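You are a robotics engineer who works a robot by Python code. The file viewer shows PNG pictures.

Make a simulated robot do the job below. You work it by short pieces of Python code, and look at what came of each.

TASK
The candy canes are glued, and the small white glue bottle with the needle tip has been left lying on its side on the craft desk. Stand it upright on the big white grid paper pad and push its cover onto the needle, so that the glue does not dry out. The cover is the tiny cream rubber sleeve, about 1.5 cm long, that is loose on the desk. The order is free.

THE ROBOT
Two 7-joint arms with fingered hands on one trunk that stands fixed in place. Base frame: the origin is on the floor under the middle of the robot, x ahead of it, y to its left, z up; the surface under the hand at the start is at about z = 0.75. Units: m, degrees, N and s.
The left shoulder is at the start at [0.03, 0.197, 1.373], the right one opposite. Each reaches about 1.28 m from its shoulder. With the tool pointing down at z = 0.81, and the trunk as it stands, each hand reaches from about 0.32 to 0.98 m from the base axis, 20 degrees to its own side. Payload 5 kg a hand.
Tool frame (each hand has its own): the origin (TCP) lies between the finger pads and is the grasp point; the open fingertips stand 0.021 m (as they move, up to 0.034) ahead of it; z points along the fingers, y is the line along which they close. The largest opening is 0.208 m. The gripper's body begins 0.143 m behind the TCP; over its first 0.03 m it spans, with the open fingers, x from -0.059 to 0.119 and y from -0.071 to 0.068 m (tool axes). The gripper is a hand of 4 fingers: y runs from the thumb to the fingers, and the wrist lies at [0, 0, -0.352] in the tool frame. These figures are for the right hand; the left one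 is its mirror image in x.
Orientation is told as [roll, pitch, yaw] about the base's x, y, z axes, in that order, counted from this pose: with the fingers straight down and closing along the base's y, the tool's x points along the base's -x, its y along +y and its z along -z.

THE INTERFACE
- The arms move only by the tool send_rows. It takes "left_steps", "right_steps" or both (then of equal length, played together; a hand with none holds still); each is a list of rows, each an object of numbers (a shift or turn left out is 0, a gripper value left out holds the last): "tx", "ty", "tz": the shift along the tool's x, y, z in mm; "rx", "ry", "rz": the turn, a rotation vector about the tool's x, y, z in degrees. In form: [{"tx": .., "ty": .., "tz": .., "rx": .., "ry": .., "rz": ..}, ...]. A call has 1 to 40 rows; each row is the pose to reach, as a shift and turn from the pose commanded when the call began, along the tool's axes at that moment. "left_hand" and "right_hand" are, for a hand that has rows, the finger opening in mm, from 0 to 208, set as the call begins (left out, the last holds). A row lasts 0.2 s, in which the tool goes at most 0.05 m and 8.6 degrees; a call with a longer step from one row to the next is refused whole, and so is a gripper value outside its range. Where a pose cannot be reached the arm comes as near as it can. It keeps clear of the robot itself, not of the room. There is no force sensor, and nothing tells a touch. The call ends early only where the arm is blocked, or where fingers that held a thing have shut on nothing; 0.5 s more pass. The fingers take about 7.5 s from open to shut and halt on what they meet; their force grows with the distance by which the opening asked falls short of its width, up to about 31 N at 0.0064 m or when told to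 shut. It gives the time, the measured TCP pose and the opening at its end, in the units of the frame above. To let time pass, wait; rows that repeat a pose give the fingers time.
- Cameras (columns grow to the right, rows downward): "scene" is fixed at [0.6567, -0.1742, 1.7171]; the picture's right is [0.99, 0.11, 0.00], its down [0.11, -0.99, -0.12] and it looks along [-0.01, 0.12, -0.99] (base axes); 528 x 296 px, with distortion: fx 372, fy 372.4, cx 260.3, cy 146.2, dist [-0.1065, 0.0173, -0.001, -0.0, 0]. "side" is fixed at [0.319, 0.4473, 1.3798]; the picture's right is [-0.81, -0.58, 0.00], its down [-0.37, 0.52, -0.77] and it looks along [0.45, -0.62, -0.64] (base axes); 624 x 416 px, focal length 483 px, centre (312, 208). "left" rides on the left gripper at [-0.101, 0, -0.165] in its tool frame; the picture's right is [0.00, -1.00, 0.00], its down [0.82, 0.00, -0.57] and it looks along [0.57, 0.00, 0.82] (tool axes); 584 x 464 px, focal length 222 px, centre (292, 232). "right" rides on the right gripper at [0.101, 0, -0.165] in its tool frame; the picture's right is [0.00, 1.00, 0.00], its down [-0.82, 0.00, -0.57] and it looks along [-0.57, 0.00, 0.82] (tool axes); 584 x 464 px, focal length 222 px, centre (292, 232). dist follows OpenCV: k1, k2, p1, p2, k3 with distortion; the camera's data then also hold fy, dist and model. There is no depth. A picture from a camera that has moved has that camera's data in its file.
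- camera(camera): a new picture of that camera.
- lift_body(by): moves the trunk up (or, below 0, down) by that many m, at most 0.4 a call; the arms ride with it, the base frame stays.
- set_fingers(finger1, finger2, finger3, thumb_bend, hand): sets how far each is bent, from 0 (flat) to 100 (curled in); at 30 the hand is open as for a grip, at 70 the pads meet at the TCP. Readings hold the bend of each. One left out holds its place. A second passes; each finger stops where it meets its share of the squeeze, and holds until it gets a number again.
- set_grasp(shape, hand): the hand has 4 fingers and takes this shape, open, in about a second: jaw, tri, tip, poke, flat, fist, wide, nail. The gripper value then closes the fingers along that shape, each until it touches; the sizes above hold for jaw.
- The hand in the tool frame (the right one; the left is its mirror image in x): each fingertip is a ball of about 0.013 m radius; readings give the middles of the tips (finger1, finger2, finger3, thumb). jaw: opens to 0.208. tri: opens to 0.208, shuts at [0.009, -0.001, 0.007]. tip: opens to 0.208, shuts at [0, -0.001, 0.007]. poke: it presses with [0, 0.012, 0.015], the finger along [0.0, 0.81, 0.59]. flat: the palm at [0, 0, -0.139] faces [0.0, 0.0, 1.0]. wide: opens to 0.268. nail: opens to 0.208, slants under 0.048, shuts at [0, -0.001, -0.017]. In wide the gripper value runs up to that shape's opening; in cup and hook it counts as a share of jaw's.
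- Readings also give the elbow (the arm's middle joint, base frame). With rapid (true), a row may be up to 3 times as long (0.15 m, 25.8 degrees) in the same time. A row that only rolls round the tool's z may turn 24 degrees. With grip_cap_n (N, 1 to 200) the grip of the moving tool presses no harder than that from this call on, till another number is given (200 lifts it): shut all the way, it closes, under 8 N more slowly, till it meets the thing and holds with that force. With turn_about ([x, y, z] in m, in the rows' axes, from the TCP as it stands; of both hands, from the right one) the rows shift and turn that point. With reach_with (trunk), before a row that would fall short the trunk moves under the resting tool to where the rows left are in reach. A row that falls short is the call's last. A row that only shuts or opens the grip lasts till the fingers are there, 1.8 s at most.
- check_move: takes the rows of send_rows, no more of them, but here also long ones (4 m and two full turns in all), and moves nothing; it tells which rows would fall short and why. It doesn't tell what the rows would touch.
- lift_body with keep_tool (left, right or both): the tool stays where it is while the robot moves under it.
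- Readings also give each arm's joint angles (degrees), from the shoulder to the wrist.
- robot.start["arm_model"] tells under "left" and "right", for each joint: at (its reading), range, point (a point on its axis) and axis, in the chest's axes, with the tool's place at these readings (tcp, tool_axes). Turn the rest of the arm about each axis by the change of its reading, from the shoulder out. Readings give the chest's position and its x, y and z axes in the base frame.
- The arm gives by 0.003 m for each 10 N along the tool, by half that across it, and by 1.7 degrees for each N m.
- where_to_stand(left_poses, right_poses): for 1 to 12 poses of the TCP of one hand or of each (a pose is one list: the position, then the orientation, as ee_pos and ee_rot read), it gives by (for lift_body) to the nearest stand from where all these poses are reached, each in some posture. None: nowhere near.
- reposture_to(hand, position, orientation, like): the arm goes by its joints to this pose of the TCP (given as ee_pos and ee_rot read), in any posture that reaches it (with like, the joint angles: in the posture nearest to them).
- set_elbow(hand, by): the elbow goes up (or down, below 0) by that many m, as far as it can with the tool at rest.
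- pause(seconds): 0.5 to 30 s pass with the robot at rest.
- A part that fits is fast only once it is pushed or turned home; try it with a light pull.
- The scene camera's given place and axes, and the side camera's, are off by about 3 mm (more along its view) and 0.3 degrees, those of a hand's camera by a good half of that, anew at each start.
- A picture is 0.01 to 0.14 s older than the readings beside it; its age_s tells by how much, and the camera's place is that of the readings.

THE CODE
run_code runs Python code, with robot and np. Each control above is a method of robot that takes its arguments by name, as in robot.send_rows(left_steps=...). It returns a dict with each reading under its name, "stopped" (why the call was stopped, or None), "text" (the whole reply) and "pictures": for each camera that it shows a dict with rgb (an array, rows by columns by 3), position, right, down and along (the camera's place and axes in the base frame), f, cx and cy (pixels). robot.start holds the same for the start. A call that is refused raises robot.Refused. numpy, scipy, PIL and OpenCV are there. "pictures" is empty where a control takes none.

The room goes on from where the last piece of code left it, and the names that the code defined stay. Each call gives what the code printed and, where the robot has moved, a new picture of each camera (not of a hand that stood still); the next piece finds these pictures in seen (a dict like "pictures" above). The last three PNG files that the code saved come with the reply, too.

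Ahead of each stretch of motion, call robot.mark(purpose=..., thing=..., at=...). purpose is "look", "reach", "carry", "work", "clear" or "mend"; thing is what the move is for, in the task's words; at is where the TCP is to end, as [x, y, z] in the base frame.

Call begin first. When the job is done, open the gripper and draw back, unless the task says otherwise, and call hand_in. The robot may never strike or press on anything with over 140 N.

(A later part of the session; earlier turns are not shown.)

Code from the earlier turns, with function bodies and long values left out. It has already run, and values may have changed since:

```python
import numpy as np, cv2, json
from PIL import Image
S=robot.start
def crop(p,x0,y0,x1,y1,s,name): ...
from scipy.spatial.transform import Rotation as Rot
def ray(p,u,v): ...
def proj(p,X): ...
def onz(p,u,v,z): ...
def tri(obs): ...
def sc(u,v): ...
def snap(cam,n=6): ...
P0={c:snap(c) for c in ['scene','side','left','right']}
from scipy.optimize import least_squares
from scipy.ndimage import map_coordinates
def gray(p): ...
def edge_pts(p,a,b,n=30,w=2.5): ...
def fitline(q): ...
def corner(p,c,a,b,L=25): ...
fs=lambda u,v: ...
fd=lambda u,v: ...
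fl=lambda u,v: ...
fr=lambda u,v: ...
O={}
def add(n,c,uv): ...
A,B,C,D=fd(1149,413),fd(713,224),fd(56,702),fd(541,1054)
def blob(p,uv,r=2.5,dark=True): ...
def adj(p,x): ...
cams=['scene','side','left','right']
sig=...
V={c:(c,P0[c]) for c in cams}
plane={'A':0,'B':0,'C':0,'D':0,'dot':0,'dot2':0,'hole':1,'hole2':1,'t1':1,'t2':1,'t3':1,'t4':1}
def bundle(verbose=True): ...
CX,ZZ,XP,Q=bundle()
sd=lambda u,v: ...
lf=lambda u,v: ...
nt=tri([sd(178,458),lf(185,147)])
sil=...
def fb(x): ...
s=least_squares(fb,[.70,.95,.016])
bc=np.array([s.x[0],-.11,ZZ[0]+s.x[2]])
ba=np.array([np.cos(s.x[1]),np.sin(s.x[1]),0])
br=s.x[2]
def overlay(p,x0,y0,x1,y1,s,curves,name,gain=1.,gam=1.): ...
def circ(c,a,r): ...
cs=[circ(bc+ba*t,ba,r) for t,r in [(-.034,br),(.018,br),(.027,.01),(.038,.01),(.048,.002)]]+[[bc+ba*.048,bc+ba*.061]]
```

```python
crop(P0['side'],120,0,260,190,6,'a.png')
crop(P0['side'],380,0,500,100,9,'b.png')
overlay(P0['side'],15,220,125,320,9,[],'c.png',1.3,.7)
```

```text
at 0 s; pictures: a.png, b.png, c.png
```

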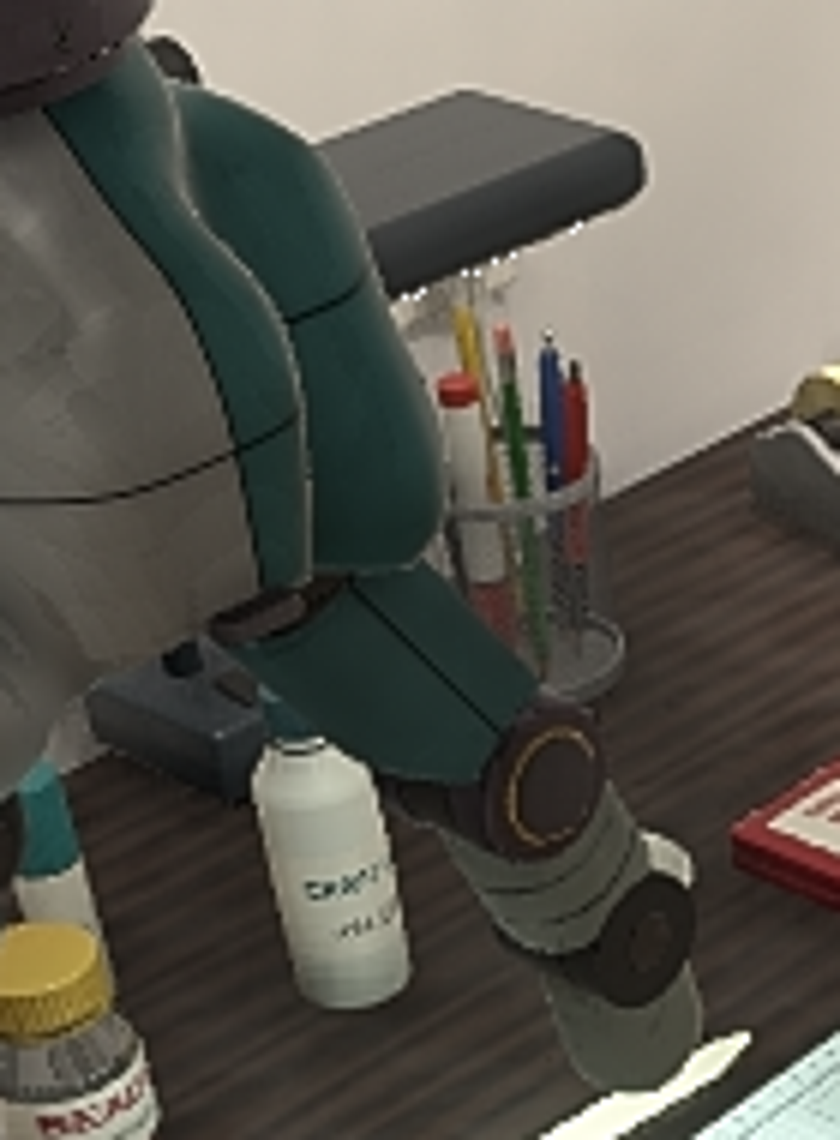

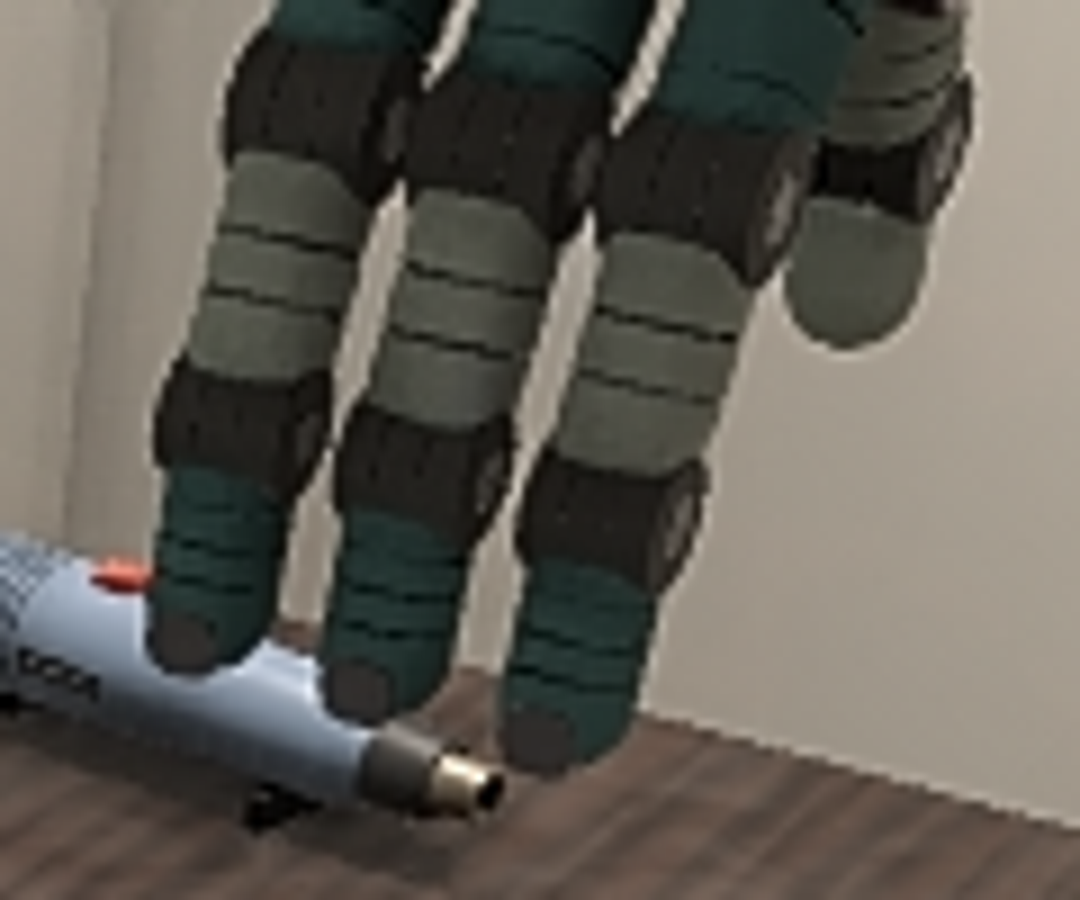

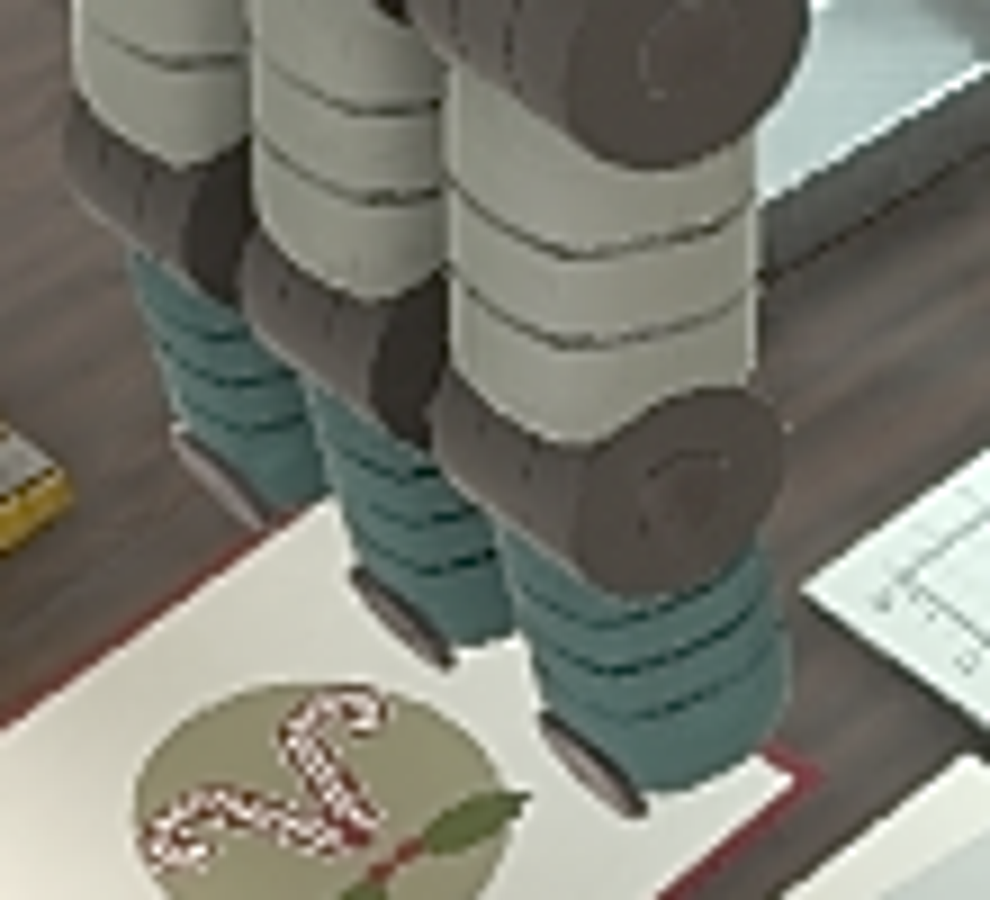

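```python
print('lamp',tri([(Q['scene'],*fs(808,640)),(Q['side'],120+462/6,90/6)]),tri([(Q['scene'],*fs(655,628)),(Q['side'],120+640/6,140/6)]))
R0=np.diag([-1.,1,-1])
def Rof(rpy): return Rot.from_euler('xyz',rpy,degrees=True).as_matrix()@R0
def rpyof(R): return Rot.from_matrix(R@R0.T).as_euler('xyz',degrees=True)
def Rz(d): return Rot.from_euler('z',d,degrees=True).as_matrix()
def Ry(d): return Rot.from_euler('y',d,degrees=True).as_matrix()
def Rx(d): return Rot.from_euler('x',d,degrees=True).as_matrix()
def fk(h,q,rd=S,allp=False):
    m=S['arm_model'][h]; R=np.eye(3); t=np.zeros(3); pts=[]
    for i in range(7):
        p=np.array(m['point'][i]); a=np.array(m['axis'][i]); a/=np.linalg.norm(a)
        pts.append(R@p+t)
        Ri=Rot.from_rotvec(a*np.radians(q[i]-m['at'][i])).as_matrix()
        t=t+R@(p-Ri@p); R=R@Ri
    C=np.array(rd['chest axes']).T; c=np.array(rd['chest position'])
    o=(C@(R@m['tcp']+t)+c, C@R@np.array(m['tool_axes']).T)
    return o+(np.array([C@p+c for p in pts]),) if allp else o
def ik(h,p,R,q0,w=.002):
    rg=np.array(S['arm_model'][h]['range']); q0=np.clip(q0,rg[:,0]+1,rg[:,1]-1)
    def f(q):
        pp,RR=fk(h,q); return np.r_[(pp-p)*100,Rot.from_matrix(RR@R.T).as_rotvec()*30,(q-q0)*w]
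    s=least_squares(f,q0,bounds=(rg[:,0],rg[:,1])); return s.x,np.abs(s.fun[:6]).max()
from scipy.spatial.transform import Slerp
cmd={h:(np.array(S[h+'_ee_pos']),Rof(S[h+'_ee_rot'])) for h in('left','right')}
def rows_of(h,poses,base=None):
    p0,Rb=base or cmd[h]; out=[]
    for p,R in poses:
        t=Rb.T@(np.array(p)-p0)*1e3; r=Rot.from_matrix(Rb.T@R).as_rotvec(degrees=True)
        out.append(dict(zip(['tx','ty','tz','rx','ry','rz'],map(float,np.r_[t,r]))))
    return out
Zv=np.array([0,0,1.])
def RL(az,tilt): # tool x toward azimuth az, tilt>0: the fingers point toward az
    return Rz(az+180)@R0@Ry(tilt)
Rg=RL(52.2,-35); print(Rg,rpyof(Rg))
pg=bc+ba*.003
q=np.array(S['left_joint angles'])
for k in np.linspace(0,1,6):
    q,e=ik('left',cmd['left'][0]*(1-k)+pg*k,RL(180+(52.2-180)*k,-35*k),q); print(q.round(0),round(e,3))
print(fk('left',q,allp=True)[2]); qg=q
for az in (10,-10,-30):
    q=qg
    for k in np.linspace(0,1,8)[1:]:
        q,e=ik('left',pg+[0,0,.025],RL(52.2+(az-52.2)*k,-35+90*k),q); print(az,q.round(0),round(e,3))
    print(fk('left',q,allp=True)[2][3:])
print(robot.check_move(left_steps=rows_of('left',[(pg+[0,0,.06],Rg),(pg,Rg),(pg+[0,0,.06],RL(20,10)),(pg+[0,0,.025],RL(-10,55))]))['text'])
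```

```text
lamp (array([ 0.9353, -0.0944,  1.1183]), [array([ 0.62, -0.4 ]), array([0.73, 0.28])]) (array([ 0.8704, -0.0959,  1.1173]), [array([ 0.96, -0.59]), array([1.15, 0.37])])
[[ 0.5021  0.7902 -0.3515]
 [ 0.6473 -0.6129 -0.4532]
 [-0.5736  0.     -0.8192]] [   0.   -35.  -127.8]
[-11.  48. -17.  93. -12.  41.  98.] 0.0
[ -9.  49. -11. 100. -21.  27.  84.] 0.0
[ -1.  53.  -0. 102. -30.  18.  66.] 0.0
[ 12.  61.  15.  97. -36.  22.  41.] 0.0
[ 19.  76.  28.  82. -36.  38.  10.] 0.0
[ 14.  93.  35.  53. -34.  63. -19.] 0.001
[[0.0299 0.1361 1.2066]
 [0.0299 0.1972 1.3739]
 [0.1692 0.2259 1.3549]
 [0.4982 0.2577 1.2859]
 [0.6221 0.2109 1.2206]
 [0.8197 0.0519 1.0598]
 [0.7951 0.0203 1.0024]]
10 [  8.  85.  30.  64. -41.  57. -11.] 0.0
10 [  0.  81.  23.  73. -50.  50.  -3.] 0.0
10 [ -9.  78.  14.  81. -61.  42.  10.] 0.001
10 [-20.  77.   5.  89. -77.  37.  28.] 0.001
10 [ -26.   78.    1.   96. -101.   40.   52.] 0.001
10 [ -30.   83.   -1.  100. -119.   51.   69.] 0.0
10 [ -33.   89.   -5.  103. -131.   64.   81.] 0.0
[[ 0.4321 -0.0592  1.4304]
 [ 0.4498 -0.1071  1.2918]
 [ 0.4117 -0.1577  0.9982]
 [ 0.4682 -0.1478  0.9581]]
-10 [  7.  86.  30.  63. -41.  58. -14.] 0.0
-10 [  0.  82.  24.  72. -51.  51.  -8.] 0.0
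-10 [ -8.  78.  16.  82. -64.  43.   2.] 0.001
-10 [-16.  76.   8.  92. -85.  36.  22.] 0.001
-10 [ -16.   77.    9.  101. -118.   43.   46.] 0.001
-10 [ -14.   80.    8.  108. -143.   57.   59.] 0.0
-10 [ -12.   85.    3.  111. -163.   71.   67.] 0.0
[[ 0.499   0.0986  1.4043]
 [ 0.4984  0.0397  1.2688]
 [ 0.4117 -0.0575  0.9982]
 [ 0.4682 -0.0675  0.9581]]
-30 [  7.  87.  30.  61. -42.  60. -17.] 0.0
-30 [  0.  82.  25.  70. -52.  53. -13.] 0.0
-30 [ -6.  78.  18.  82. -66.  43.  -5.] 0.001
-30 [-11.  75.  12.  94. -93.  35.  14.] 0.001
-30 [  -5.   76.   16.  105. -130.   44.   33.] 0.001
-30 [   3.   79.   16.  111. -161.   53.   41.] 0.0
-30 [  63.  118.   60.  112. -164.   49.  -51.] 2.612
[[0.2516 0.442  1.0251]
 [0.344  0.329  1.0028]
 [0.484  0.0641 1.0228]
 [0.5277 0.0314 0.979 ]]
every row is in reach
left fingertips at the last pose, as now bent (base frame): [[0.66, -0.219, 0.761], [0.681, -0.222, 0.791], [0.702, -0.226, 0.822], [0.721, 0.011, 0.793]]
at 0 s; pictures: scene, side
```

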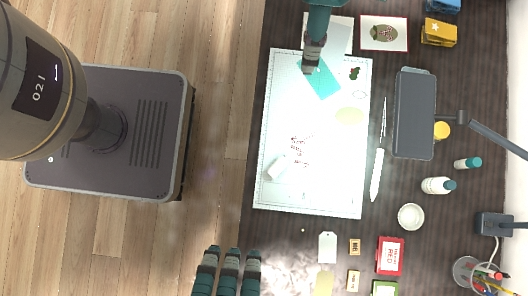

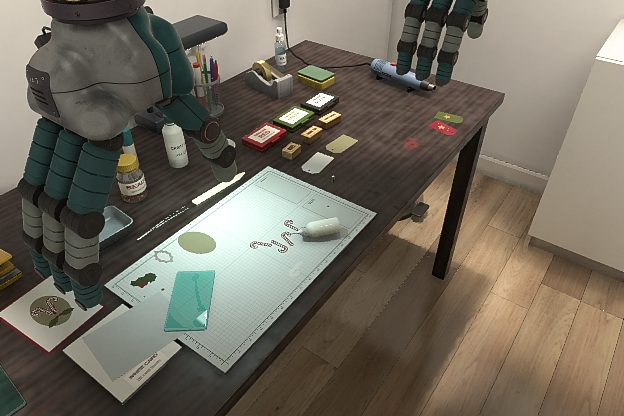

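```python
pg=bc+ba*.012
robot.mark(purpose='reach',thing='glue bottle',at=[float(v) for v in pg+[0,0,.012]])
r=robot.set_grasp(shape='tip',hand='left'); print(r['text'])
```

```text
t: 0.9
left_ee_pos: [0.7261, 0.2036, 1.0063]
left_ee_rot: [0.3, 0.2, -0.1]
left_grip_width: 0.2078
left_shape: tip
left_bend: [1.0, 30.0, 1.0, 22.0]
left_fingertips: [[-0.037, 0.162, -0.0176], [0.0002, 0.117, 0.0081], [0.0371, 0.1621, -0.0177], [0.001, -0.1203, 0.006]]
left_joint angles: [-11.0, 47.2, -17.0, 94.0, -12.1, 40.3, 98.5]
left_elbow: [0.4047, 0.2412, 1.6711]
right_ee_pos: [0.6225, -0.4118, 1.0385]
right_ee_rot: [0.1, 0.2, 0.0]
right_grip_width: 0.2079
right_shape: jaw
right_bend: [30.0, 30.0, 30.0, 30.0]
right_fingertips: [[0.0376, 0.1154, 0.0096], [0.0005, 0.116, 0.0087], [-0.0374, 0.1159, 0.0087], [-0.0004, -0.1186, 0.0059]]
right_joint angles: [23.2, 31.3, 6.4, 105.7, -34.5, 42.0, -82.2]
right_elbow: [0.2941, -0.4287, 1.6967]
trunk travel left (down, up): [-0.225, 0.265]
chest position: [0.0054, -0.0009, 1.3721]
chest axes: [[1.0, 0.0, -0.0042], [0.0, 1.0, 0.0009], [0.0042, -0.0009, 1.0]]
at 1 s; pictures: scene, side
```

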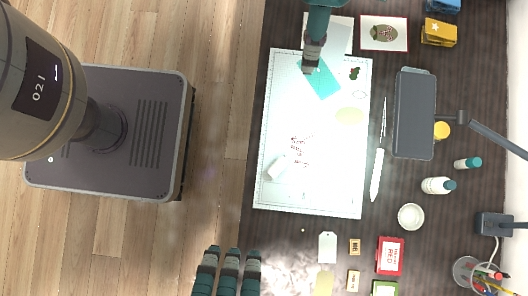

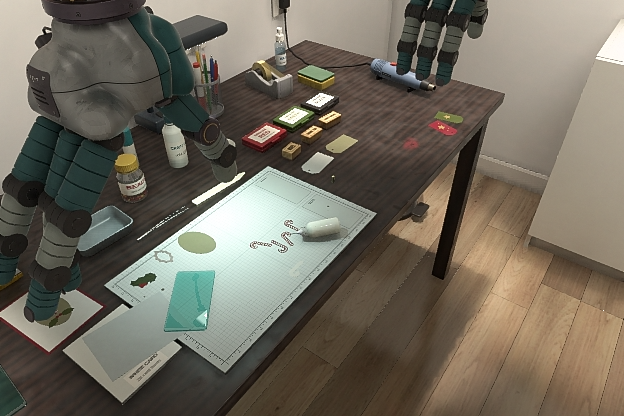

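```python
last=r
def pose(h,rd=None):
    rd=rd or last; return np.array(rd[h+'_ee_pos']),Rof(rd[h+'_ee_rot'])
def ease(n): 
    t=np.arange(1,n+1)/n; return t*t*(3-2*t)
def show(r,hs=('left','right')):
    print('t',r['t'],'stopped',r['stopped'])
    for h in hs:
        for k in ('ee_pos','ee_rot','grip_width','bend','fingertips','joint angles'): print(h,k,r[h+'_'+k])
    print('chest',r['chest position'])
LOG=[]
def go(h,poses,hand=None,base=None,**kw):
    global last
    a={h+'_steps':rows_of(h,poses,base or cmd[h])}
    if hand is not None: a[h+'_hand']=hand
    r=robot.send_rows(**a,**kw); last=r; cmd[h]=(np.array(poses[-1][0]),poses[-1][1]); LOG.append((h,cmd[h],{k:v for k,v in r.items() if k!='pictures'}))
    if r['stopped']: print(r['text'])
    print('cmd',cmd[h][0],rpyof(cmd[h][1])); show(r,(h,)); return r
cmd['left']=(np.array([.72625,.2036,1.00635]),Rof([.1,.2,-.05]))
p0=cmd['left'][0]; Rp=RL(52.2,-20); p1=pg+[0,0,.05]-Rp[:,2]*.014
path=[(p0+(p1-p0)*k+np.array([-.025,0,-.01])*np.sin(np.pi*k),RL(180+(52.2-180)*k,-20*k*k)) for k in ease(26)]
print(robot.check_move(left_steps=rows_of('left',path))['text'])
r=go('left',path,hand=48)
```

```text
every row is in reach
left fingertips at the last pose, as now bent (base frame): [[0.814, -0.217, 0.867], [0.794, -0.17, 0.828], [0.857, -0.162, 0.841], [0.607, -0.024, 0.829]]
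cmd [ 0.7043 -0.0967  0.8344] [   0.   -20.  -127.8]
t 7.2 stopped None
left ee_pos [0.7033, -0.0958, 0.836]
left ee_rot [0.2, -20.1, -127.6]
left grip_width 0.0477
left bend [0.0, 61.0, 0.0, 61.0]
left fingertips [[-0.0369, 0.1646, -0.02], [0.0004, 0.0357, 0.0085], [0.0366, 0.164, -0.0204], [0.0, -0.0394, 0.0057]]
left joint angles [6.4, 77.3, 25.6, 73.0, -37.4, 50.9, -4.2]
chest [0.0058, -0.0018, 1.3712]
at 7 s; pictures: scene, left, side
```

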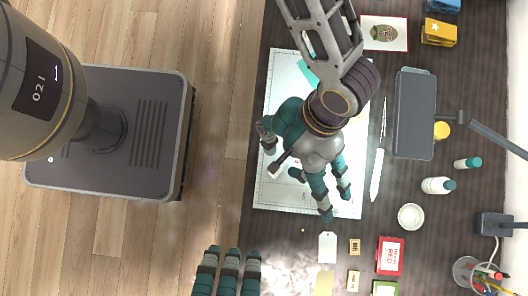

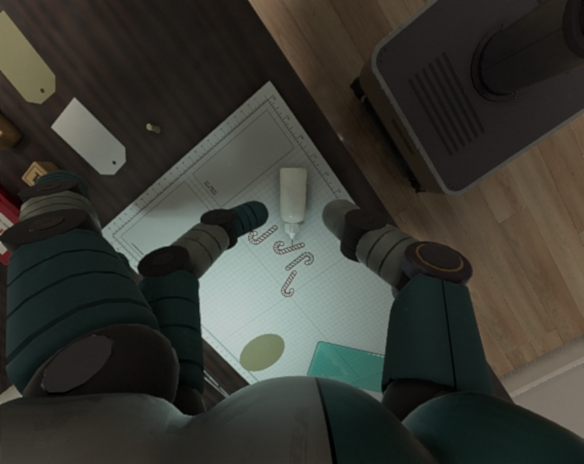

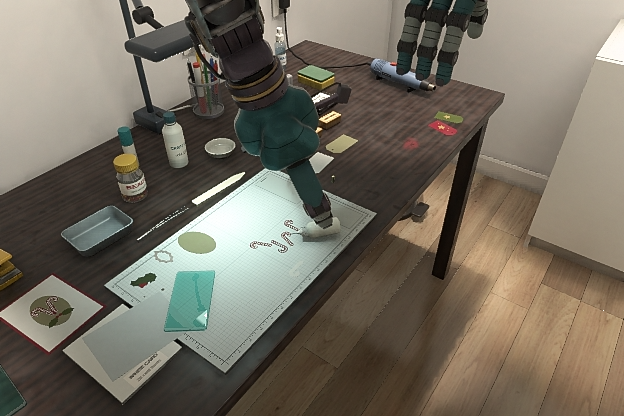

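```python
print('wrist edge',onz(Q['scene'],381,78,1.167), fk('left',last['left_joint angles'],last,True)[2][5])
L1=snap('left',10); V['L1']=('left',L1)
qa=adj(L1,CX['left'])
for n in XP: print(n,proj(qa,XP[n]))
def addview(name,p,names):
    qa=adj(p,CX[V[name][0]])
    nb={'A':'BD','B':'AC','C':'BD','D':'AC'}
    for n in names:
        uv=proj(qa,XP[n])
        if n in nb: m=corner(p,uv,*[proj(qa,XP[n]+.3*(XP[k]-XP[n])) for k in nb[n]],L=35)
        else: m=blob(p,uv,3)
        print(n,uv,m); add(n,name,m)
addview('L1',L1,['A','dot','hole','hole2'])
CX,ZZ,XP,Q=bundle()
cs=[circ(bc+ba*t,ba,r) for t,r in [(-.0305,br),(.022,br),(.038,.008)]]+[[bc+ba*.0615]]
overlay(Q['L1'],255,155,335,260,10,cs,'a.png',1.3)
overlay(Q['L1'],135,112,171,144,24,[[np.array([.7735,-.263,.7505])],[np.array([.7735,-.263,.7655])]],'b.png',1.8)
```

```text
wrist edge [0.8234 0.0176 1.167 ] [0.7699 0.0016 1.1717]
A [268.3304  74.9867]
B [ 93.3215 231.7697]
C [300.8642 434.4032]
D [456.9903 348.5338]
dot [227.6923 161.305 ]
dot2 [326.8269 389.0117]
hole [110.8959 159.9444]
hole2 [36.8855 85.9016]
t1 [69.9621 93.3399]
t2 [ 45.5815 123.2966]
t3 [-4.2885  2.9844]
t4 [-33.2188  32.8437]
A [268.3304  74.9867] [268.2446  77.9939]
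dot [227.6923 161.305 ] [227.1089 165.7067]
hole [110.8959 159.9444] [114.2621 162.6865]
hole2 [36.8855 85.9016] [41.2714 88.5   ]
{'scene': array([ 0.0944,  1.4906, -4.4528, -0.0418, -0.0216,  0.2328]), 'side': array([ 1.1444,  0.1423,  1.3068, -0.0889, -0.0395, -0.0045]), 'left': array([ 0.6631, -1.0877, -0.79  , -0.0534, -0.3488, -0.0325]), 'right': array([ 0.1628,  1.0464,  2.7304, -0.0511,  0.0325,  0.1105])} {'left': array([-0.0073, -0.0053,  0.0028, -0.001 ,  0.0019,  0.0057]), 'right': array([ 0.0025,  0.015 ,  0.0141, -0.0028,  0.0018,  0.0056]), 'L1': array([ 0.0173, -0.0102, -0.0078, -0.0019, -0.0136, -0.0075])} [0.7557 0.7497] 37.4722316242608
A [ 0.6406 -0.2217  0.7557] {'scene': array([-0.15,  0.3 ]), 'side': array([ 0.06, -0.09]), 'left': array([0.02, 0.2 ]), 'right': array([-0.07, -0.03]), 'L1': array([0.  , 0.27])}
B [ 0.9225 -0.2216  0.7557] {'scene': array([-0.05, -0.  ]), 'side': array([-0.05, -0.17]), 'right': array([ 0.05, -0.07])}
C [0.9222 0.2118 0.7557] {'scene': array([-0.05, -0.07]), 'side': array([-0.01, -0.07])}
D [0.641  0.2117 0.7557] {'scene': array([ 0.05, -0.04]), 'side': array([0.02, 0.13]), 'left': array([ 0.15, -0.09])}
dot [ 0.7332 -0.1822  0.7557] {'scene': array([ 0.22, -0.01]), 'side': array([-0.49, -0.14]), 'left': array([-0.03, -0.07]), 'right': array([-0.03,  0.5 ]), 'L1': array([ 0.67, -1.53])}
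dot2 [0.8337 0.1596 0.7557] {'scene': array([0.12, 0.05]), 'side': array([ 0.13, -0.  ]), 'left': array([-0.11, -0.01])}
hole [ 0.8418 -0.2677  0.7497] {'scene': array([-0.09, -0.24]), 'side': array([-0.05,  0.12]), 'right': array([0.45, 0.03]), 'L1': array([-0.26, -0.13])}
hole2 [ 0.8462 -0.3695  0.7497] {'side': array([0.18, 0.3 ]), 'right': array([-0.36, -0.25]), 'L1': array([-0.07,  0.2 ])}
t1 [ 0.8239 -0.3423  0.7497] {'scene': array([ 0.11, -0.06]), 'side': array([ 0.28, -0.43]), 'right': array([0.27, 0.03])}
t2 [ 0.8705 -0.34    0.7497] {'scene': array([-0.16,  0.3 ]), 'side': array([-0.66,  0.05]), 'right': array([-0.02, -0.38])}
t3 [ 0.8179 -0.4397  0.7497] {'side': array([ 0.25, -0.02]), 'right': array([0.13, 0.24])}
t4 [ 0.8639 -0.4433  0.7497] {'side': array([-0.02,  0.32]), 'right': array([-0.14,  0.09])}
at 7 s; pictures: a.png, b.png
```

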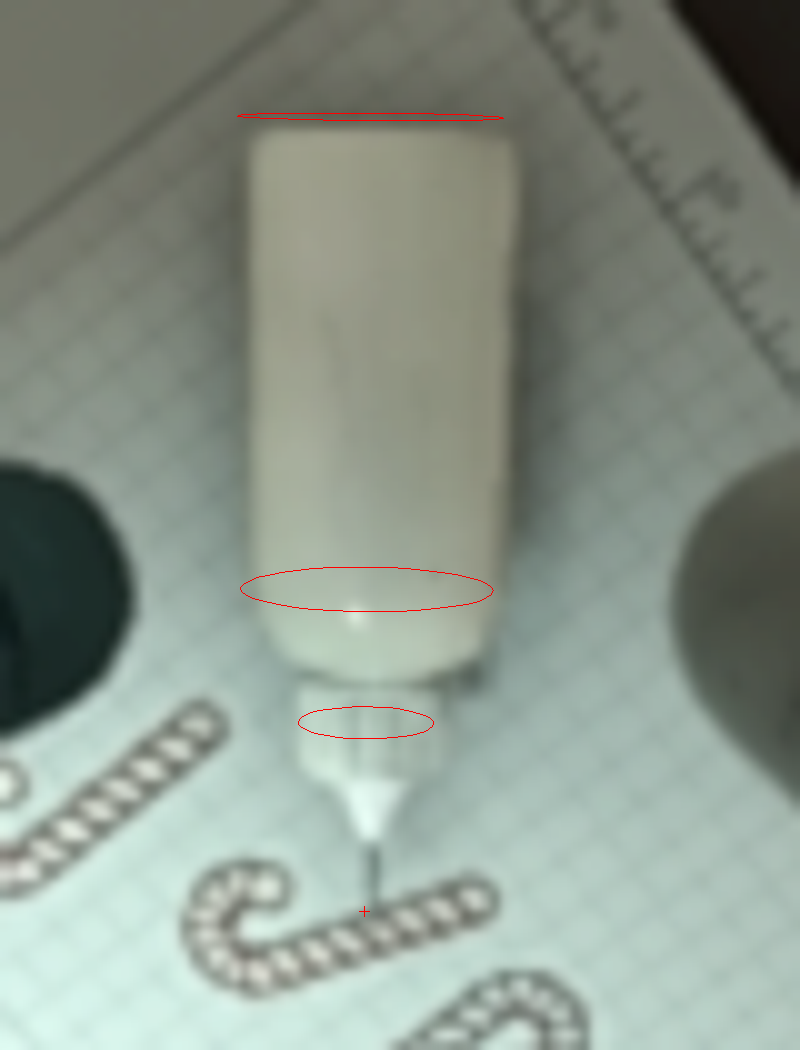

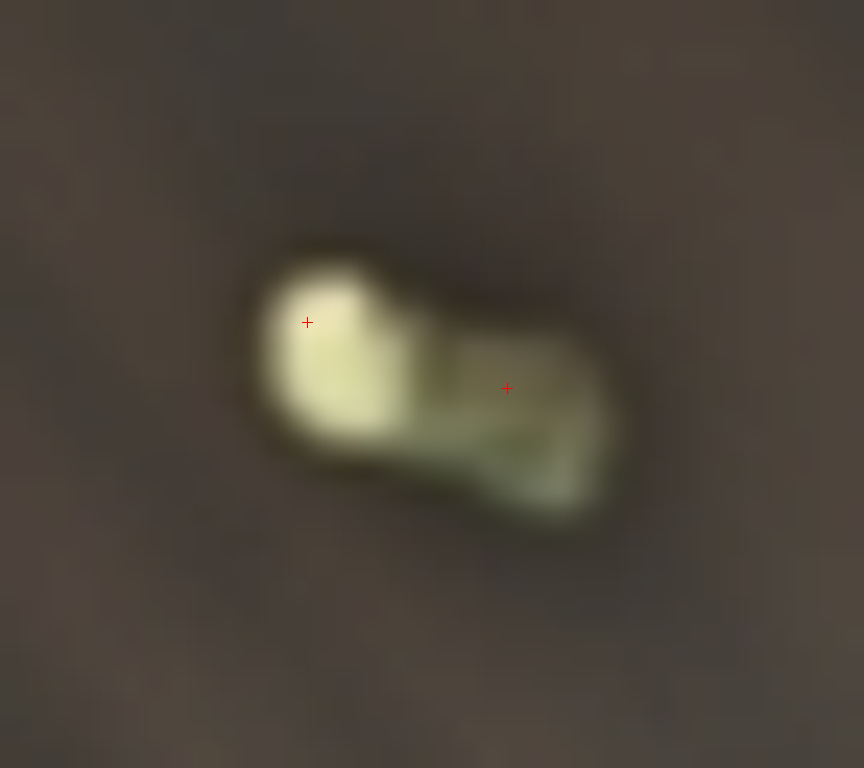

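```python
def adjv(p,h,x):
    if np.isscalar(x): return p
    q=dict(p); t=np.array(p['tcp']); R=Rot.from_rotvec(x[3:],degrees=True).as_matrix()
    q['position']=t+R@(p['position']-t)+x[:3]*1e-3
    for k in('right','down','along'): q[k]=R@p[k]
    return q
P0['left']['tcp']=S['left_ee_pos'];P0['right']['tcp']=S['right_ee_pos'];L1['tcp']=last['left_ee_pos']
EXTRA=[]
def bundle(verbose=True):
    names=list(O); X0=np.array([tri([(V[c][1],*uv) for c,uv in O[n].items()])[0] for n in names])
    hv=[v for v in V if V[v][0] in('left','right')]
    def unpack(x):
        cx={c:x[6*i:6*i+6] for i,c in enumerate(cams)}; k=24
        vx={v:x[k+6*i:k+6*i+6] for i,v in enumerate(hv)}; k+=6*len(hv)
        return cx,vx,x[k:k+2]*1e-3,x[k+2:].reshape(-1,3)*1e-3
    mk=lambda cx,vx:{v:adjv(adj(V[v][1],cx[V[v][0]]),V[v][0],vx.get(v,0)) for v in V}
    def f(x):
        cx,vx,zz,X=unpack(x); Q=mk(cx,vx); D=dict(zip(names,X))
        r=[cx[c]/sig[c] for c in cams]+[vx[v]/[.4,.4,.4,.15,.15,.15] for v in hv]
        for n,Xn in zip(names,X):
            for c,uv in O[n].items(): r.append((proj(Q[c],Xn)-uv)/(.4 if n[0]=='t' else .2))
            if n in plane: r.append([(Xn[2]-zz[plane[n]])/1e-4])
        for e in EXTRA: r.append(e(cx,Q,D))
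        return np.concatenate(r)
    s=least_squares(f,np.r_[np.zeros(24+6*len(hv)),755,752,X0.ravel()*1e3],loss='soft_l1',f_scale=1.5,max_nfev=40)
    cx,vx,zz,X=unpack(s.x); Q=mk(cx,vx)
    if verbose:
        print(cx,vx,zz,s.cost)
        for n,Xn in zip(names,X): print(n,Xn,{c:tuple(np.round(proj(Q[c],Xn)-uv,2).tolist()) for c,uv in O[n].items()})
    return cx,zz,dict(zip(names,X)),Q
add('dot','L1',blob(L1,blob(L1,O['dot']['L1'],3),3));add('A','L1',corner(L1,O['A']['L1'],proj(Q['L1'],XP['B']),proj(Q['L1'],XP['D']),35))
for n in('hole','hole2'): add(n,'L1',blob(L1,O[n]['L1'],3))
print({n:O[n].get('L1') for n in O})
CX,ZZ,XP,Q=bundle()
l1=lambda u,v:(Q['L1'],255+u/10,155+v/10)
zc=ZZ[0]+.0147
for nm,uv in dict(l0=(249,170),r0=(519,170),l1=(251,570),r1=(500,570),base=(384,128),sh=(376,682),cap=(373,780),cone=(372,843),tip=(372,905)).items():
    X=onz(*l1(*uv),zc); print(nm,X,(X-bc)@ba,(X-bc)@np.cross(Zv,ba))
print(tri([(Q['side'],280+178/16,205+458/16),(Q['left'],435+185/16,135+147/16),l1(372,905)]))
overlay(Q['L1'],200,60,340,200,7,[[XP[n]] for n in XP],'a.png',1.5)
```

```text
{'A': array([269.496 ,  79.8069]), 'B': None, 'C': None, 'D': None, 'dot': array([233.1667, 176.0714]), 'dot2': None, 'hole': array([114.2621, 162.6865]), 'hole2': array([42.4199, 90.7459]), 't1': None, 't2': None, 't3': None, 't4': None}
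{'scene': array([ 0.0244,  0.2971, -5.7059, -0.0579, -0.0163,  0.2218]), 'side': array([ 0.7849,  2.4993,  0.3407,  0.0201, -0.0661,  0.0117]), 'left': array([-1.2297, -1.6058, -0.4877, -0.0482, -0.254 ,  0.0035]), 'right': array([ 0.6151,  1.4654,  2.1437, -0.0456,  0.0477,  0.071 ])} {'left': array([-0.0327,  0.0455, -0.0745,  0.0292,  0.0825, -0.0291]), 'right': array([ 0.0926,  0.0369,  0.0055,  0.0465,  0.0029, -0.0328]), 'L1': array([-0.0357, -0.0851,  0.0719, -0.0408, -0.0532, -0.0148])} [0.7556 0.7501] 118.74935619058267
A [ 0.6409 -0.2206  0.7555] {'scene': (0.02, 0.17), 'side': (-0.01, -0.1), 'left': (0.23, -0.03), 'right': (-0.11, 0.03), 'L1': (0.46, 0.09)}
B [ 0.923  -0.2208  0.7556] {'scene': (0.01, -0.04), 'side': (-0.05, -0.09), 'right': (-0.04, -0.14)}
C [0.9224 0.2131 0.7555] {'scene': (-0.09, -0.04), 'side': (-0.03, -0.08)}
D [0.6409 0.2131 0.7556] {'scene': (0.07, -0.05), 'side': (0.01, 0.09), 'left': (0.13, -0.03)}
dot [ 0.7327 -0.1807  0.7556] {'scene': (0.05, -0.34), 'side': (-0.36, 0.15), 'left': (-0.25, 0.14), 'right': (0.24, 0.13), 'L1': (-2.99, -10.52)}
dot2 [0.8337 0.1609 0.7556] {'scene': (0.04, 0.03), 'side': (0.15, 0.05), 'left': (-0.08, -0.07)}
hole [ 0.842  -0.2681  0.7501] {'scene': (-0.1, 0.18), 'side': (0.34, -0.24), 'right': (-0.03, 0.04), 'L1': (0.06, 0.26)}
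hole2 [ 0.8469 -0.368   0.7501] {'side': (-0.09, 0.31), 'right': (-0.07, -0.08), 'L1': (-0.04, -0.0)}
t1 [ 0.8242 -0.3416  0.7501] {'scene': (0.14, -0.12), 'side': (0.36, -0.51), 'right': (0.26, 0.04)}
t2 [ 0.8707 -0.3392  0.7501] {'scene': (-0.15, 0.24), 'side': (-0.58, -0.0), 'right': (-0.02, -0.38)}
t3 [ 0.8182 -0.4389  0.7501] {'side': (0.3, -0.06), 'right': (0.17, 0.27)}
t4 [ 0.8643 -0.4425  0.7501] {'side': (0.02, 0.31), 'right': (-0.11, 0.14)}
l0 [ 0.6904 -0.1391  0.7703] -0.0252628038147747 -0.014893015778401894
r0 [ 0.6665 -0.1209  0.7703] -0.025482915426467398 0.015066540306385174
l1 [ 0.7179 -0.1037  0.7703] 0.0196095538313787 -0.014955181942001978
r1 [ 0.6949 -0.0862  0.7703] 0.019351509113316023 0.013963330981435814
base [ 0.6757 -0.1336  0.7703] -0.029851004151801013 5.43143399426997e-05
sh [ 0.7144 -0.0843  0.7703] 0.03279586187412911 -0.00032285596154214635
cap [ 0.7219 -0.075   0.7703] 0.04474300612540831 -0.0005834518663662012
cone [ 0.7268 -0.0688  0.7703] 0.052571147612450984 -0.0006428385423739011
tip [ 0.7315 -0.0626  0.7703] 0.0603906179186219 -0.0005832289622086925
(array([ 0.7332, -0.0615,  0.7682]), [array([0.2 , 0.91]), array([0.92, 0.3 ]), array([-0.56,  1.  ])])
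at 7 s; pictures: a.png
```

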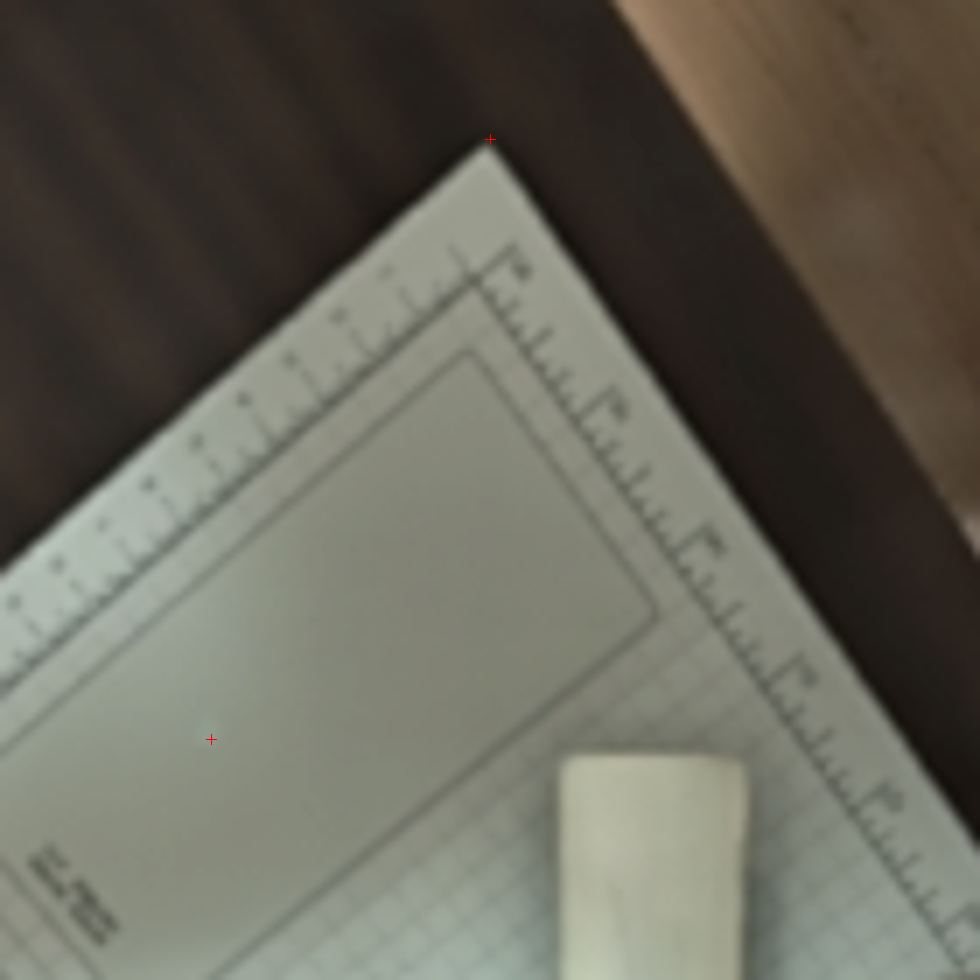

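```python
del O['dot']['L1']
CX,ZZ,XP,Q=bundle(False); print(CX,ZZ)
zc=ZZ[0]+.0148
pts={nm:onz(*l1(*uv),zc) for nm,uv in dict(m0=(384,170),m1=(375.5,570),base=(384,128),cone=(372,843)).items()}; print(pts)
ba=pts['cone']-pts['base']; ba/=np.linalg.norm(ba); azb=np.degrees(np.arctan2(ba[1],ba[0])); bb=pts['base']; print(azb)
HG=.041
PIN=np.array([0,-.001,.007])
def LP(pt,az,tilt):
    R=RL(az,tilt)@Rx(-2.3); return (np.array(pt)-R@np.array([0,0,.007]),R)
gp=bb+ba*HG+[0,0,.0015]; print(gp)
pe,Re=LP(gp,azb,-26)
cmd['left']=(pose('left')[0],Rof([.1,-20.05,-127.7]))
def lerp(a,b,ks):
    sl=Slerp([0,1],Rot.from_matrix([a[1],b[1]])); return [(a[0]+(b[0]-a[0])*k,sl(k).as_matrix()) for k in ks]
robot.mark(purpose='reach',thing='glue bottle',at=pe.tolist())
r=go('left',lerp(cmd['left'],(pe,Re),ease(9)))
```

```text
{'scene': array([-0.1754,  0.5378, -6.0207, -0.0882, -0.0017,  0.2195]), 'side': array([ 1.7195,  2.3234,  0.2638, -0.0122, -0.1082,  0.0165]), 'left': array([-0.8602, -0.8218, -0.3596,  0.0715, -0.2568, -0.0002]), 'right': array([ 0.3573,  1.1862,  2.076 , -0.0467, -0.021 ,  0.0503])} [0.7545 0.7486]
{'m0': array([ 0.6783, -0.1296,  0.7693]), 'm1': array([ 0.7063, -0.0943,  0.7693]), 'base': array([ 0.6756, -0.1332,  0.7693]), 'cone': array([ 0.7268, -0.0682,  0.7693])}
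51.76885678678034
[ 0.7009 -0.101   0.7708]
cmd [ 0.7026 -0.0984  0.777 ] [   2.3     -26.     -128.2311]
t 9.3 stopped None
left ee_pos [0.7022, -0.0993, 0.7817]
left ee_rot [1.4, -26.1, -128.0]
left grip_width 0.048
left bend [0.0, 61.0, 0.0, 61.0]
left fingertips [[-0.0369, 0.1646, -0.02], [0.0004, 0.0357, 0.0085], [0.0366, 0.164, -0.0204], [-0.0006, -0.0383, 0.0055]]
left joint angles [10.9, 85.1, 29.0, 65.3, -36.3, 52.8, -11.6]
chest [0.0054, -0.0028, 1.3708]
at 9 s; pictures: scene, left, side
```

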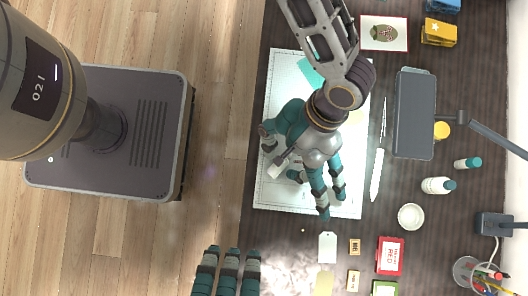

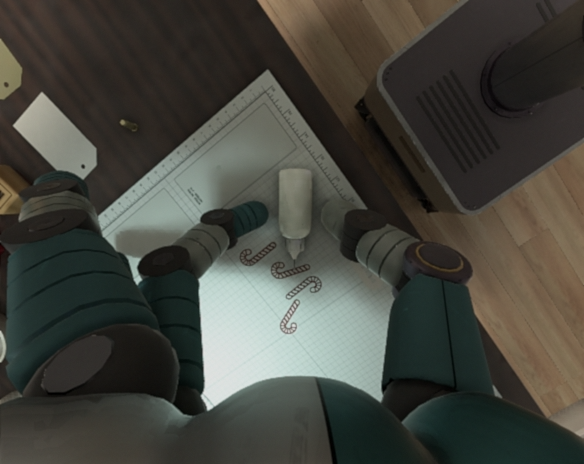

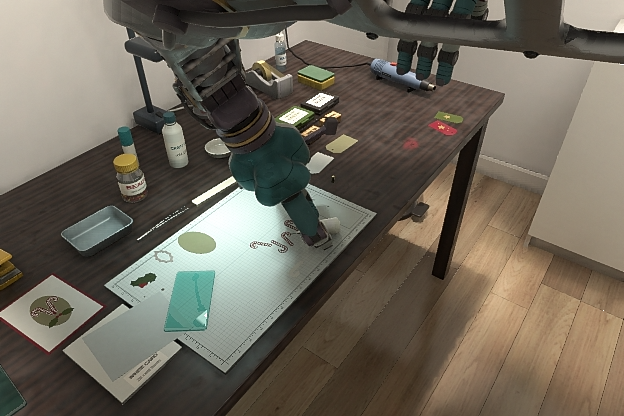

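```python
L2=snap('left',10); L2['tcp']=last['left_ee_pos']; V['L2']=('left',L2)
def addview(name,p,names):
    qa=adj(p,CX[V[name][0]])
    nb={'A':'BD','B':'AC','C':'BD','D':'AC'}
    for n in names:
        m=uv=proj(qa,XP[n])
        for it in range(4):
            if n in nb: m=corner(p,m,*[proj(qa,XP[n]+.3*(XP[k]-XP[n]))+m-uv for k in nb[n]],L=40)
            else: m=blob(p,m,3.5)
        print(n,uv,m); add(n,name,m)
addview('L1',L1,['A','hole','hole2']);addview('L2',L2,['A','hole'])
CX,ZZ,XP,Q=bundle()
SD=snap('side',4); sq=adj(SD,CX['side'])
p,R=pose('left'); tips=[p+R@np.array(t) for t in last['left_fingertips']]; print(tips)
def balls(q,tips,rs=(.013,.013,.013,.015)): return [circ(t,(t-q['position'])/np.linalg.norm(t-q['position']),r) for t,r in zip(tips,rs)]
overlay(sq,280,195,360,265,12,balls(sq,tips),'a.png',1.3)
overlay(Q['L2'],215,155,375,275,7,balls(Q['L2'],tips),'b.png',1.6)
```

```text
A [269.3894  79.5822] [269.721   80.1723]
hole [113.967  162.6366] [114.2425 162.7171]
hole2 [41.8727 90.4347] [42.4216 90.7835]
A [266.8791  68.7168] [267.9883  68.9292]
hole [ 82.6841 166.77  ] [ 83.1456 166.5618]
{'scene': array([-0.1808,  0.3847, -5.9325, -0.0811, -0.0005,  0.2335]), 'side': array([ 1.4348,  2.6479,  0.1341, -0.005 , -0.0987,  0.0285]), 'left': array([-1.2744, -0.8271, -0.2213,  0.0859, -0.2258, -0.0187]), 'right': array([ 0.5165,  1.1658,  2.0711, -0.0393, -0.0142,  0.0596])} {'left': array([-0.0361,  0.0379, -0.0873,  0.0584,  0.0154, -0.0919]), 'right': array([ 0.0812,  0.0312, -0.0007,  0.0041,  0.0018, -0.0529]), 'L1': array([-0.1953,  0.0698,  0.1246, -0.0568,  0.0253, -0.0101]), 'L2': array([ 0.1862, -0.1374, -0.0319,  0.0044,  0.0016,  0.0583])} [0.7544 0.7486] 13.25816104563582
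A [ 0.6409 -0.2208  0.7544] {'scene': (-0.01, 0.01), 'side': (-0.04, 0.01), 'left': (-0.01, -0.03), 'right': (0.07, -0.01), 'L1': (0.05, -0.06), 'L2': (-0.06, 0.01)}
B [ 0.9235 -0.2214  0.7544] {'scene': (0.02, -0.04), 'side': (-0.03, -0.12), 'right': (0.0, -0.12)}
C [0.923  0.2131 0.7544] {'scene': (-0.07, -0.04), 'side': (-0.02, -0.07)}
D [0.641  0.213  0.7544] {'scene': (0.04, -0.04), 'side': (-0.02, 0.11), 'left': (0.19, -0.03)}
dot [ 0.7328 -0.182   0.7544] {'scene': (-0.04, -0.04), 'side': (-0.08, -0.04), 'left': (-0.03, 0.12), 'right': (-0.09, 0.11)}
dot2 [0.8341 0.1608 0.7544] {'scene': (0.06, 0.05), 'side': (0.16, 0.03), 'left': (-0.11, -0.06)}
hole [ 0.8427 -0.2685  0.7486] {'scene': (-0.02, 0.07), 'side': (0.21, -0.13), 'right': (0.05, 0.05), 'L1': (0.01, 0.11), 'L2': (0.01, -0.02)}
hole2 [ 0.8477 -0.3689  0.7486] {'side': (-0.2, 0.31), 'right': (-0.08, -0.02), 'L1': (-0.01, -0.05)}
t1 [ 0.8246 -0.3424  0.7486] {'scene': (0.17, -0.12), 'side': (0.36, -0.47), 'right': (0.24, 0.01)}
t2 [ 0.8713 -0.3401  0.7486] {'scene': (-0.11, 0.25), 'side': (-0.58, 0.04), 'right': (-0.04, -0.42)}
t3 [ 0.8187 -0.4399  0.7486] {'side': (0.29, -0.06), 'right': (0.17, 0.26)}
t4 [ 0.8649 -0.4436  0.7486] {'side': (0.0, 0.3), 'right': (-0.12, 0.12)}
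[array([ 0.8176, -0.2181,  0.8195]), array([ 0.7286, -0.1238,  0.7747]), array([ 0.8578, -0.1656,  0.7875]), array([ 0.6701, -0.0785,  0.7762])]
at 9 s; pictures: a.png, b.png
```

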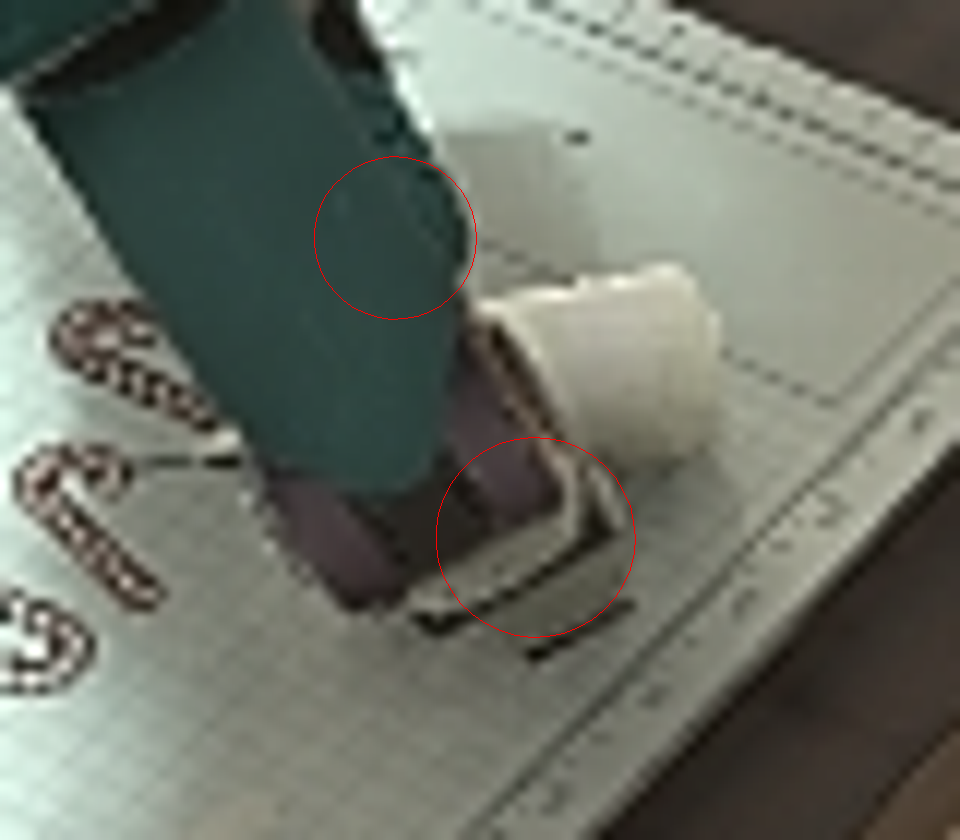

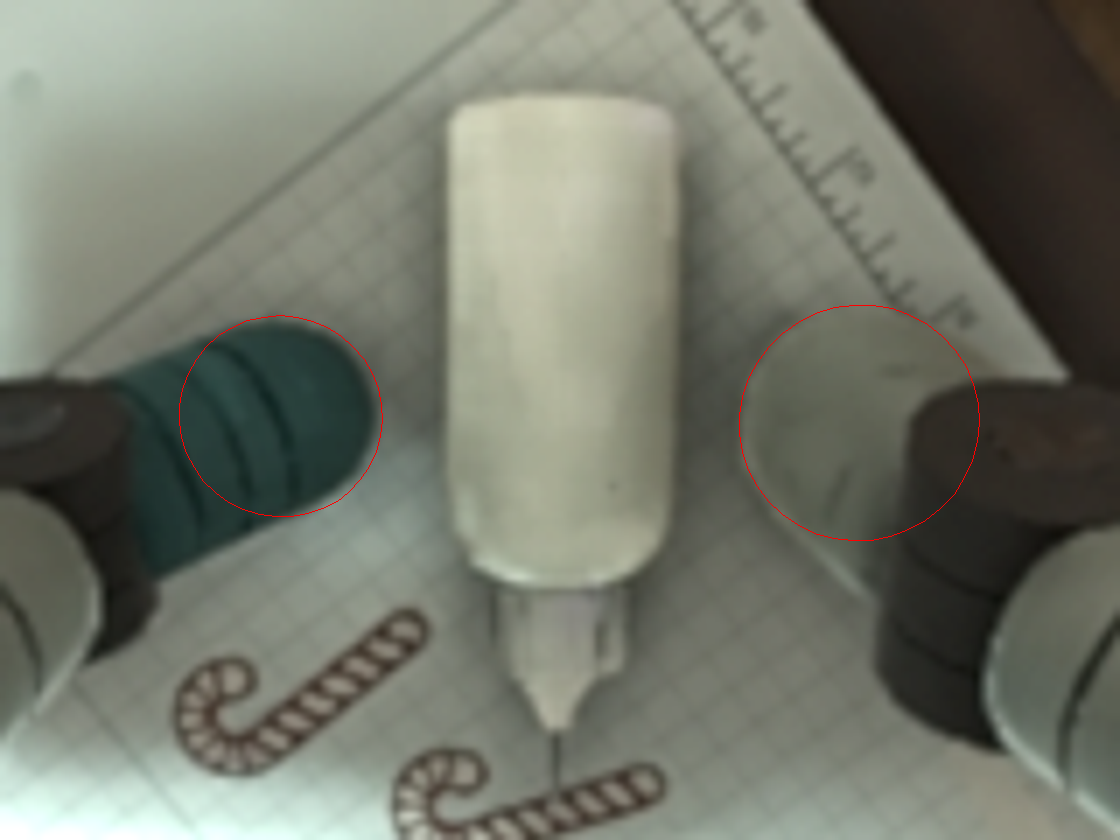

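```python
th=tips[3]
for uv in [(530,658),(634,603)]:
    o,d=ray(sq,280+uv[0]/12,195+uv[1]/12)
    for z in (.755,.758,.761,.764,.767):
        X=o+d*(z-o[2])/d[2]; print(uv,z,X,(R.T@(X-th))*1e3)
print(fk('left',last['left_joint angles'],last,True))
print(last['left_elbow'],last['chest axes'],last['trunk travel left (down, up)'])
SC=snap('scene',3); crop(SC,240,0,450,240,5,'a.png')
p_,R_=pose('left',S); t0=[p_+R_@np.array(t) for t in S['left_fingertips']]
overlay(Q['side'],25,250,115,320,12,balls(Q['side'],t0),'b.png',1.3,.7)
```

```text
(530, 658) 0.755 [ 0.6679 -0.0746  0.755 ] [10.875  -4.53   18.1588]
(530, 658) 0.758 [ 0.6662 -0.0721  0.758 ] [10.4011 -7.3352 14.9808]
(530, 658) 0.761 [ 0.6645 -0.0696  0.761 ] [  9.9271 -10.1403  11.8029]
(530, 658) 0.764 [ 0.6628 -0.067   0.764 ] [  9.4532 -12.9454   8.6249]
(530, 658) 0.767 [ 0.6611 -0.0645  0.767 ] [  8.9793 -15.7506   5.4469]
(634, 603) 0.755 [ 0.6618 -0.0938  0.755 ] [-6.1059  2.2291 26.6453]
(634, 603) 0.758 [ 0.6601 -0.0912  0.758 ] [-6.498  -0.6086 23.4265]
(634, 603) 0.761 [ 0.6584 -0.0886  0.761 ] [-6.8901 -3.4463 20.2076]
(634, 603) 0.764 [ 0.6568 -0.0859  0.764 ] [-7.2822 -6.284  16.9888]
(634, 603) 0.767 [ 0.6551 -0.0833  0.767 ] [-7.6743 -9.1217 13.7699]
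(array([ 0.7   , -0.0992,  0.7858]), array([[ 0.556 ,  0.7937, -0.2469],
       [ 0.7074, -0.6077, -0.361 ],
       [-0.4366,  0.0261, -0.8993]]), array([[0.0297, 0.1342, 1.2054],
       [0.0296, 0.1952, 1.3727],
       [0.17  , 0.2248, 1.375 ],
       [0.5047, 0.2623, 1.352 ],
       [0.619 , 0.2017, 1.2807],
       [0.787 , 0.0278, 1.1025],
       [0.7697, 0.0026, 1.0396]]))
[0.5067, 0.2622, 1.3513] [[1.0, 0.0001, -0.0038], [-0.0001, 1.0, 0.0013], [0.0038, -0.0013, 1.0]] [-0.225, 0.265]
at 9 s; pictures: a.png, b.png
```

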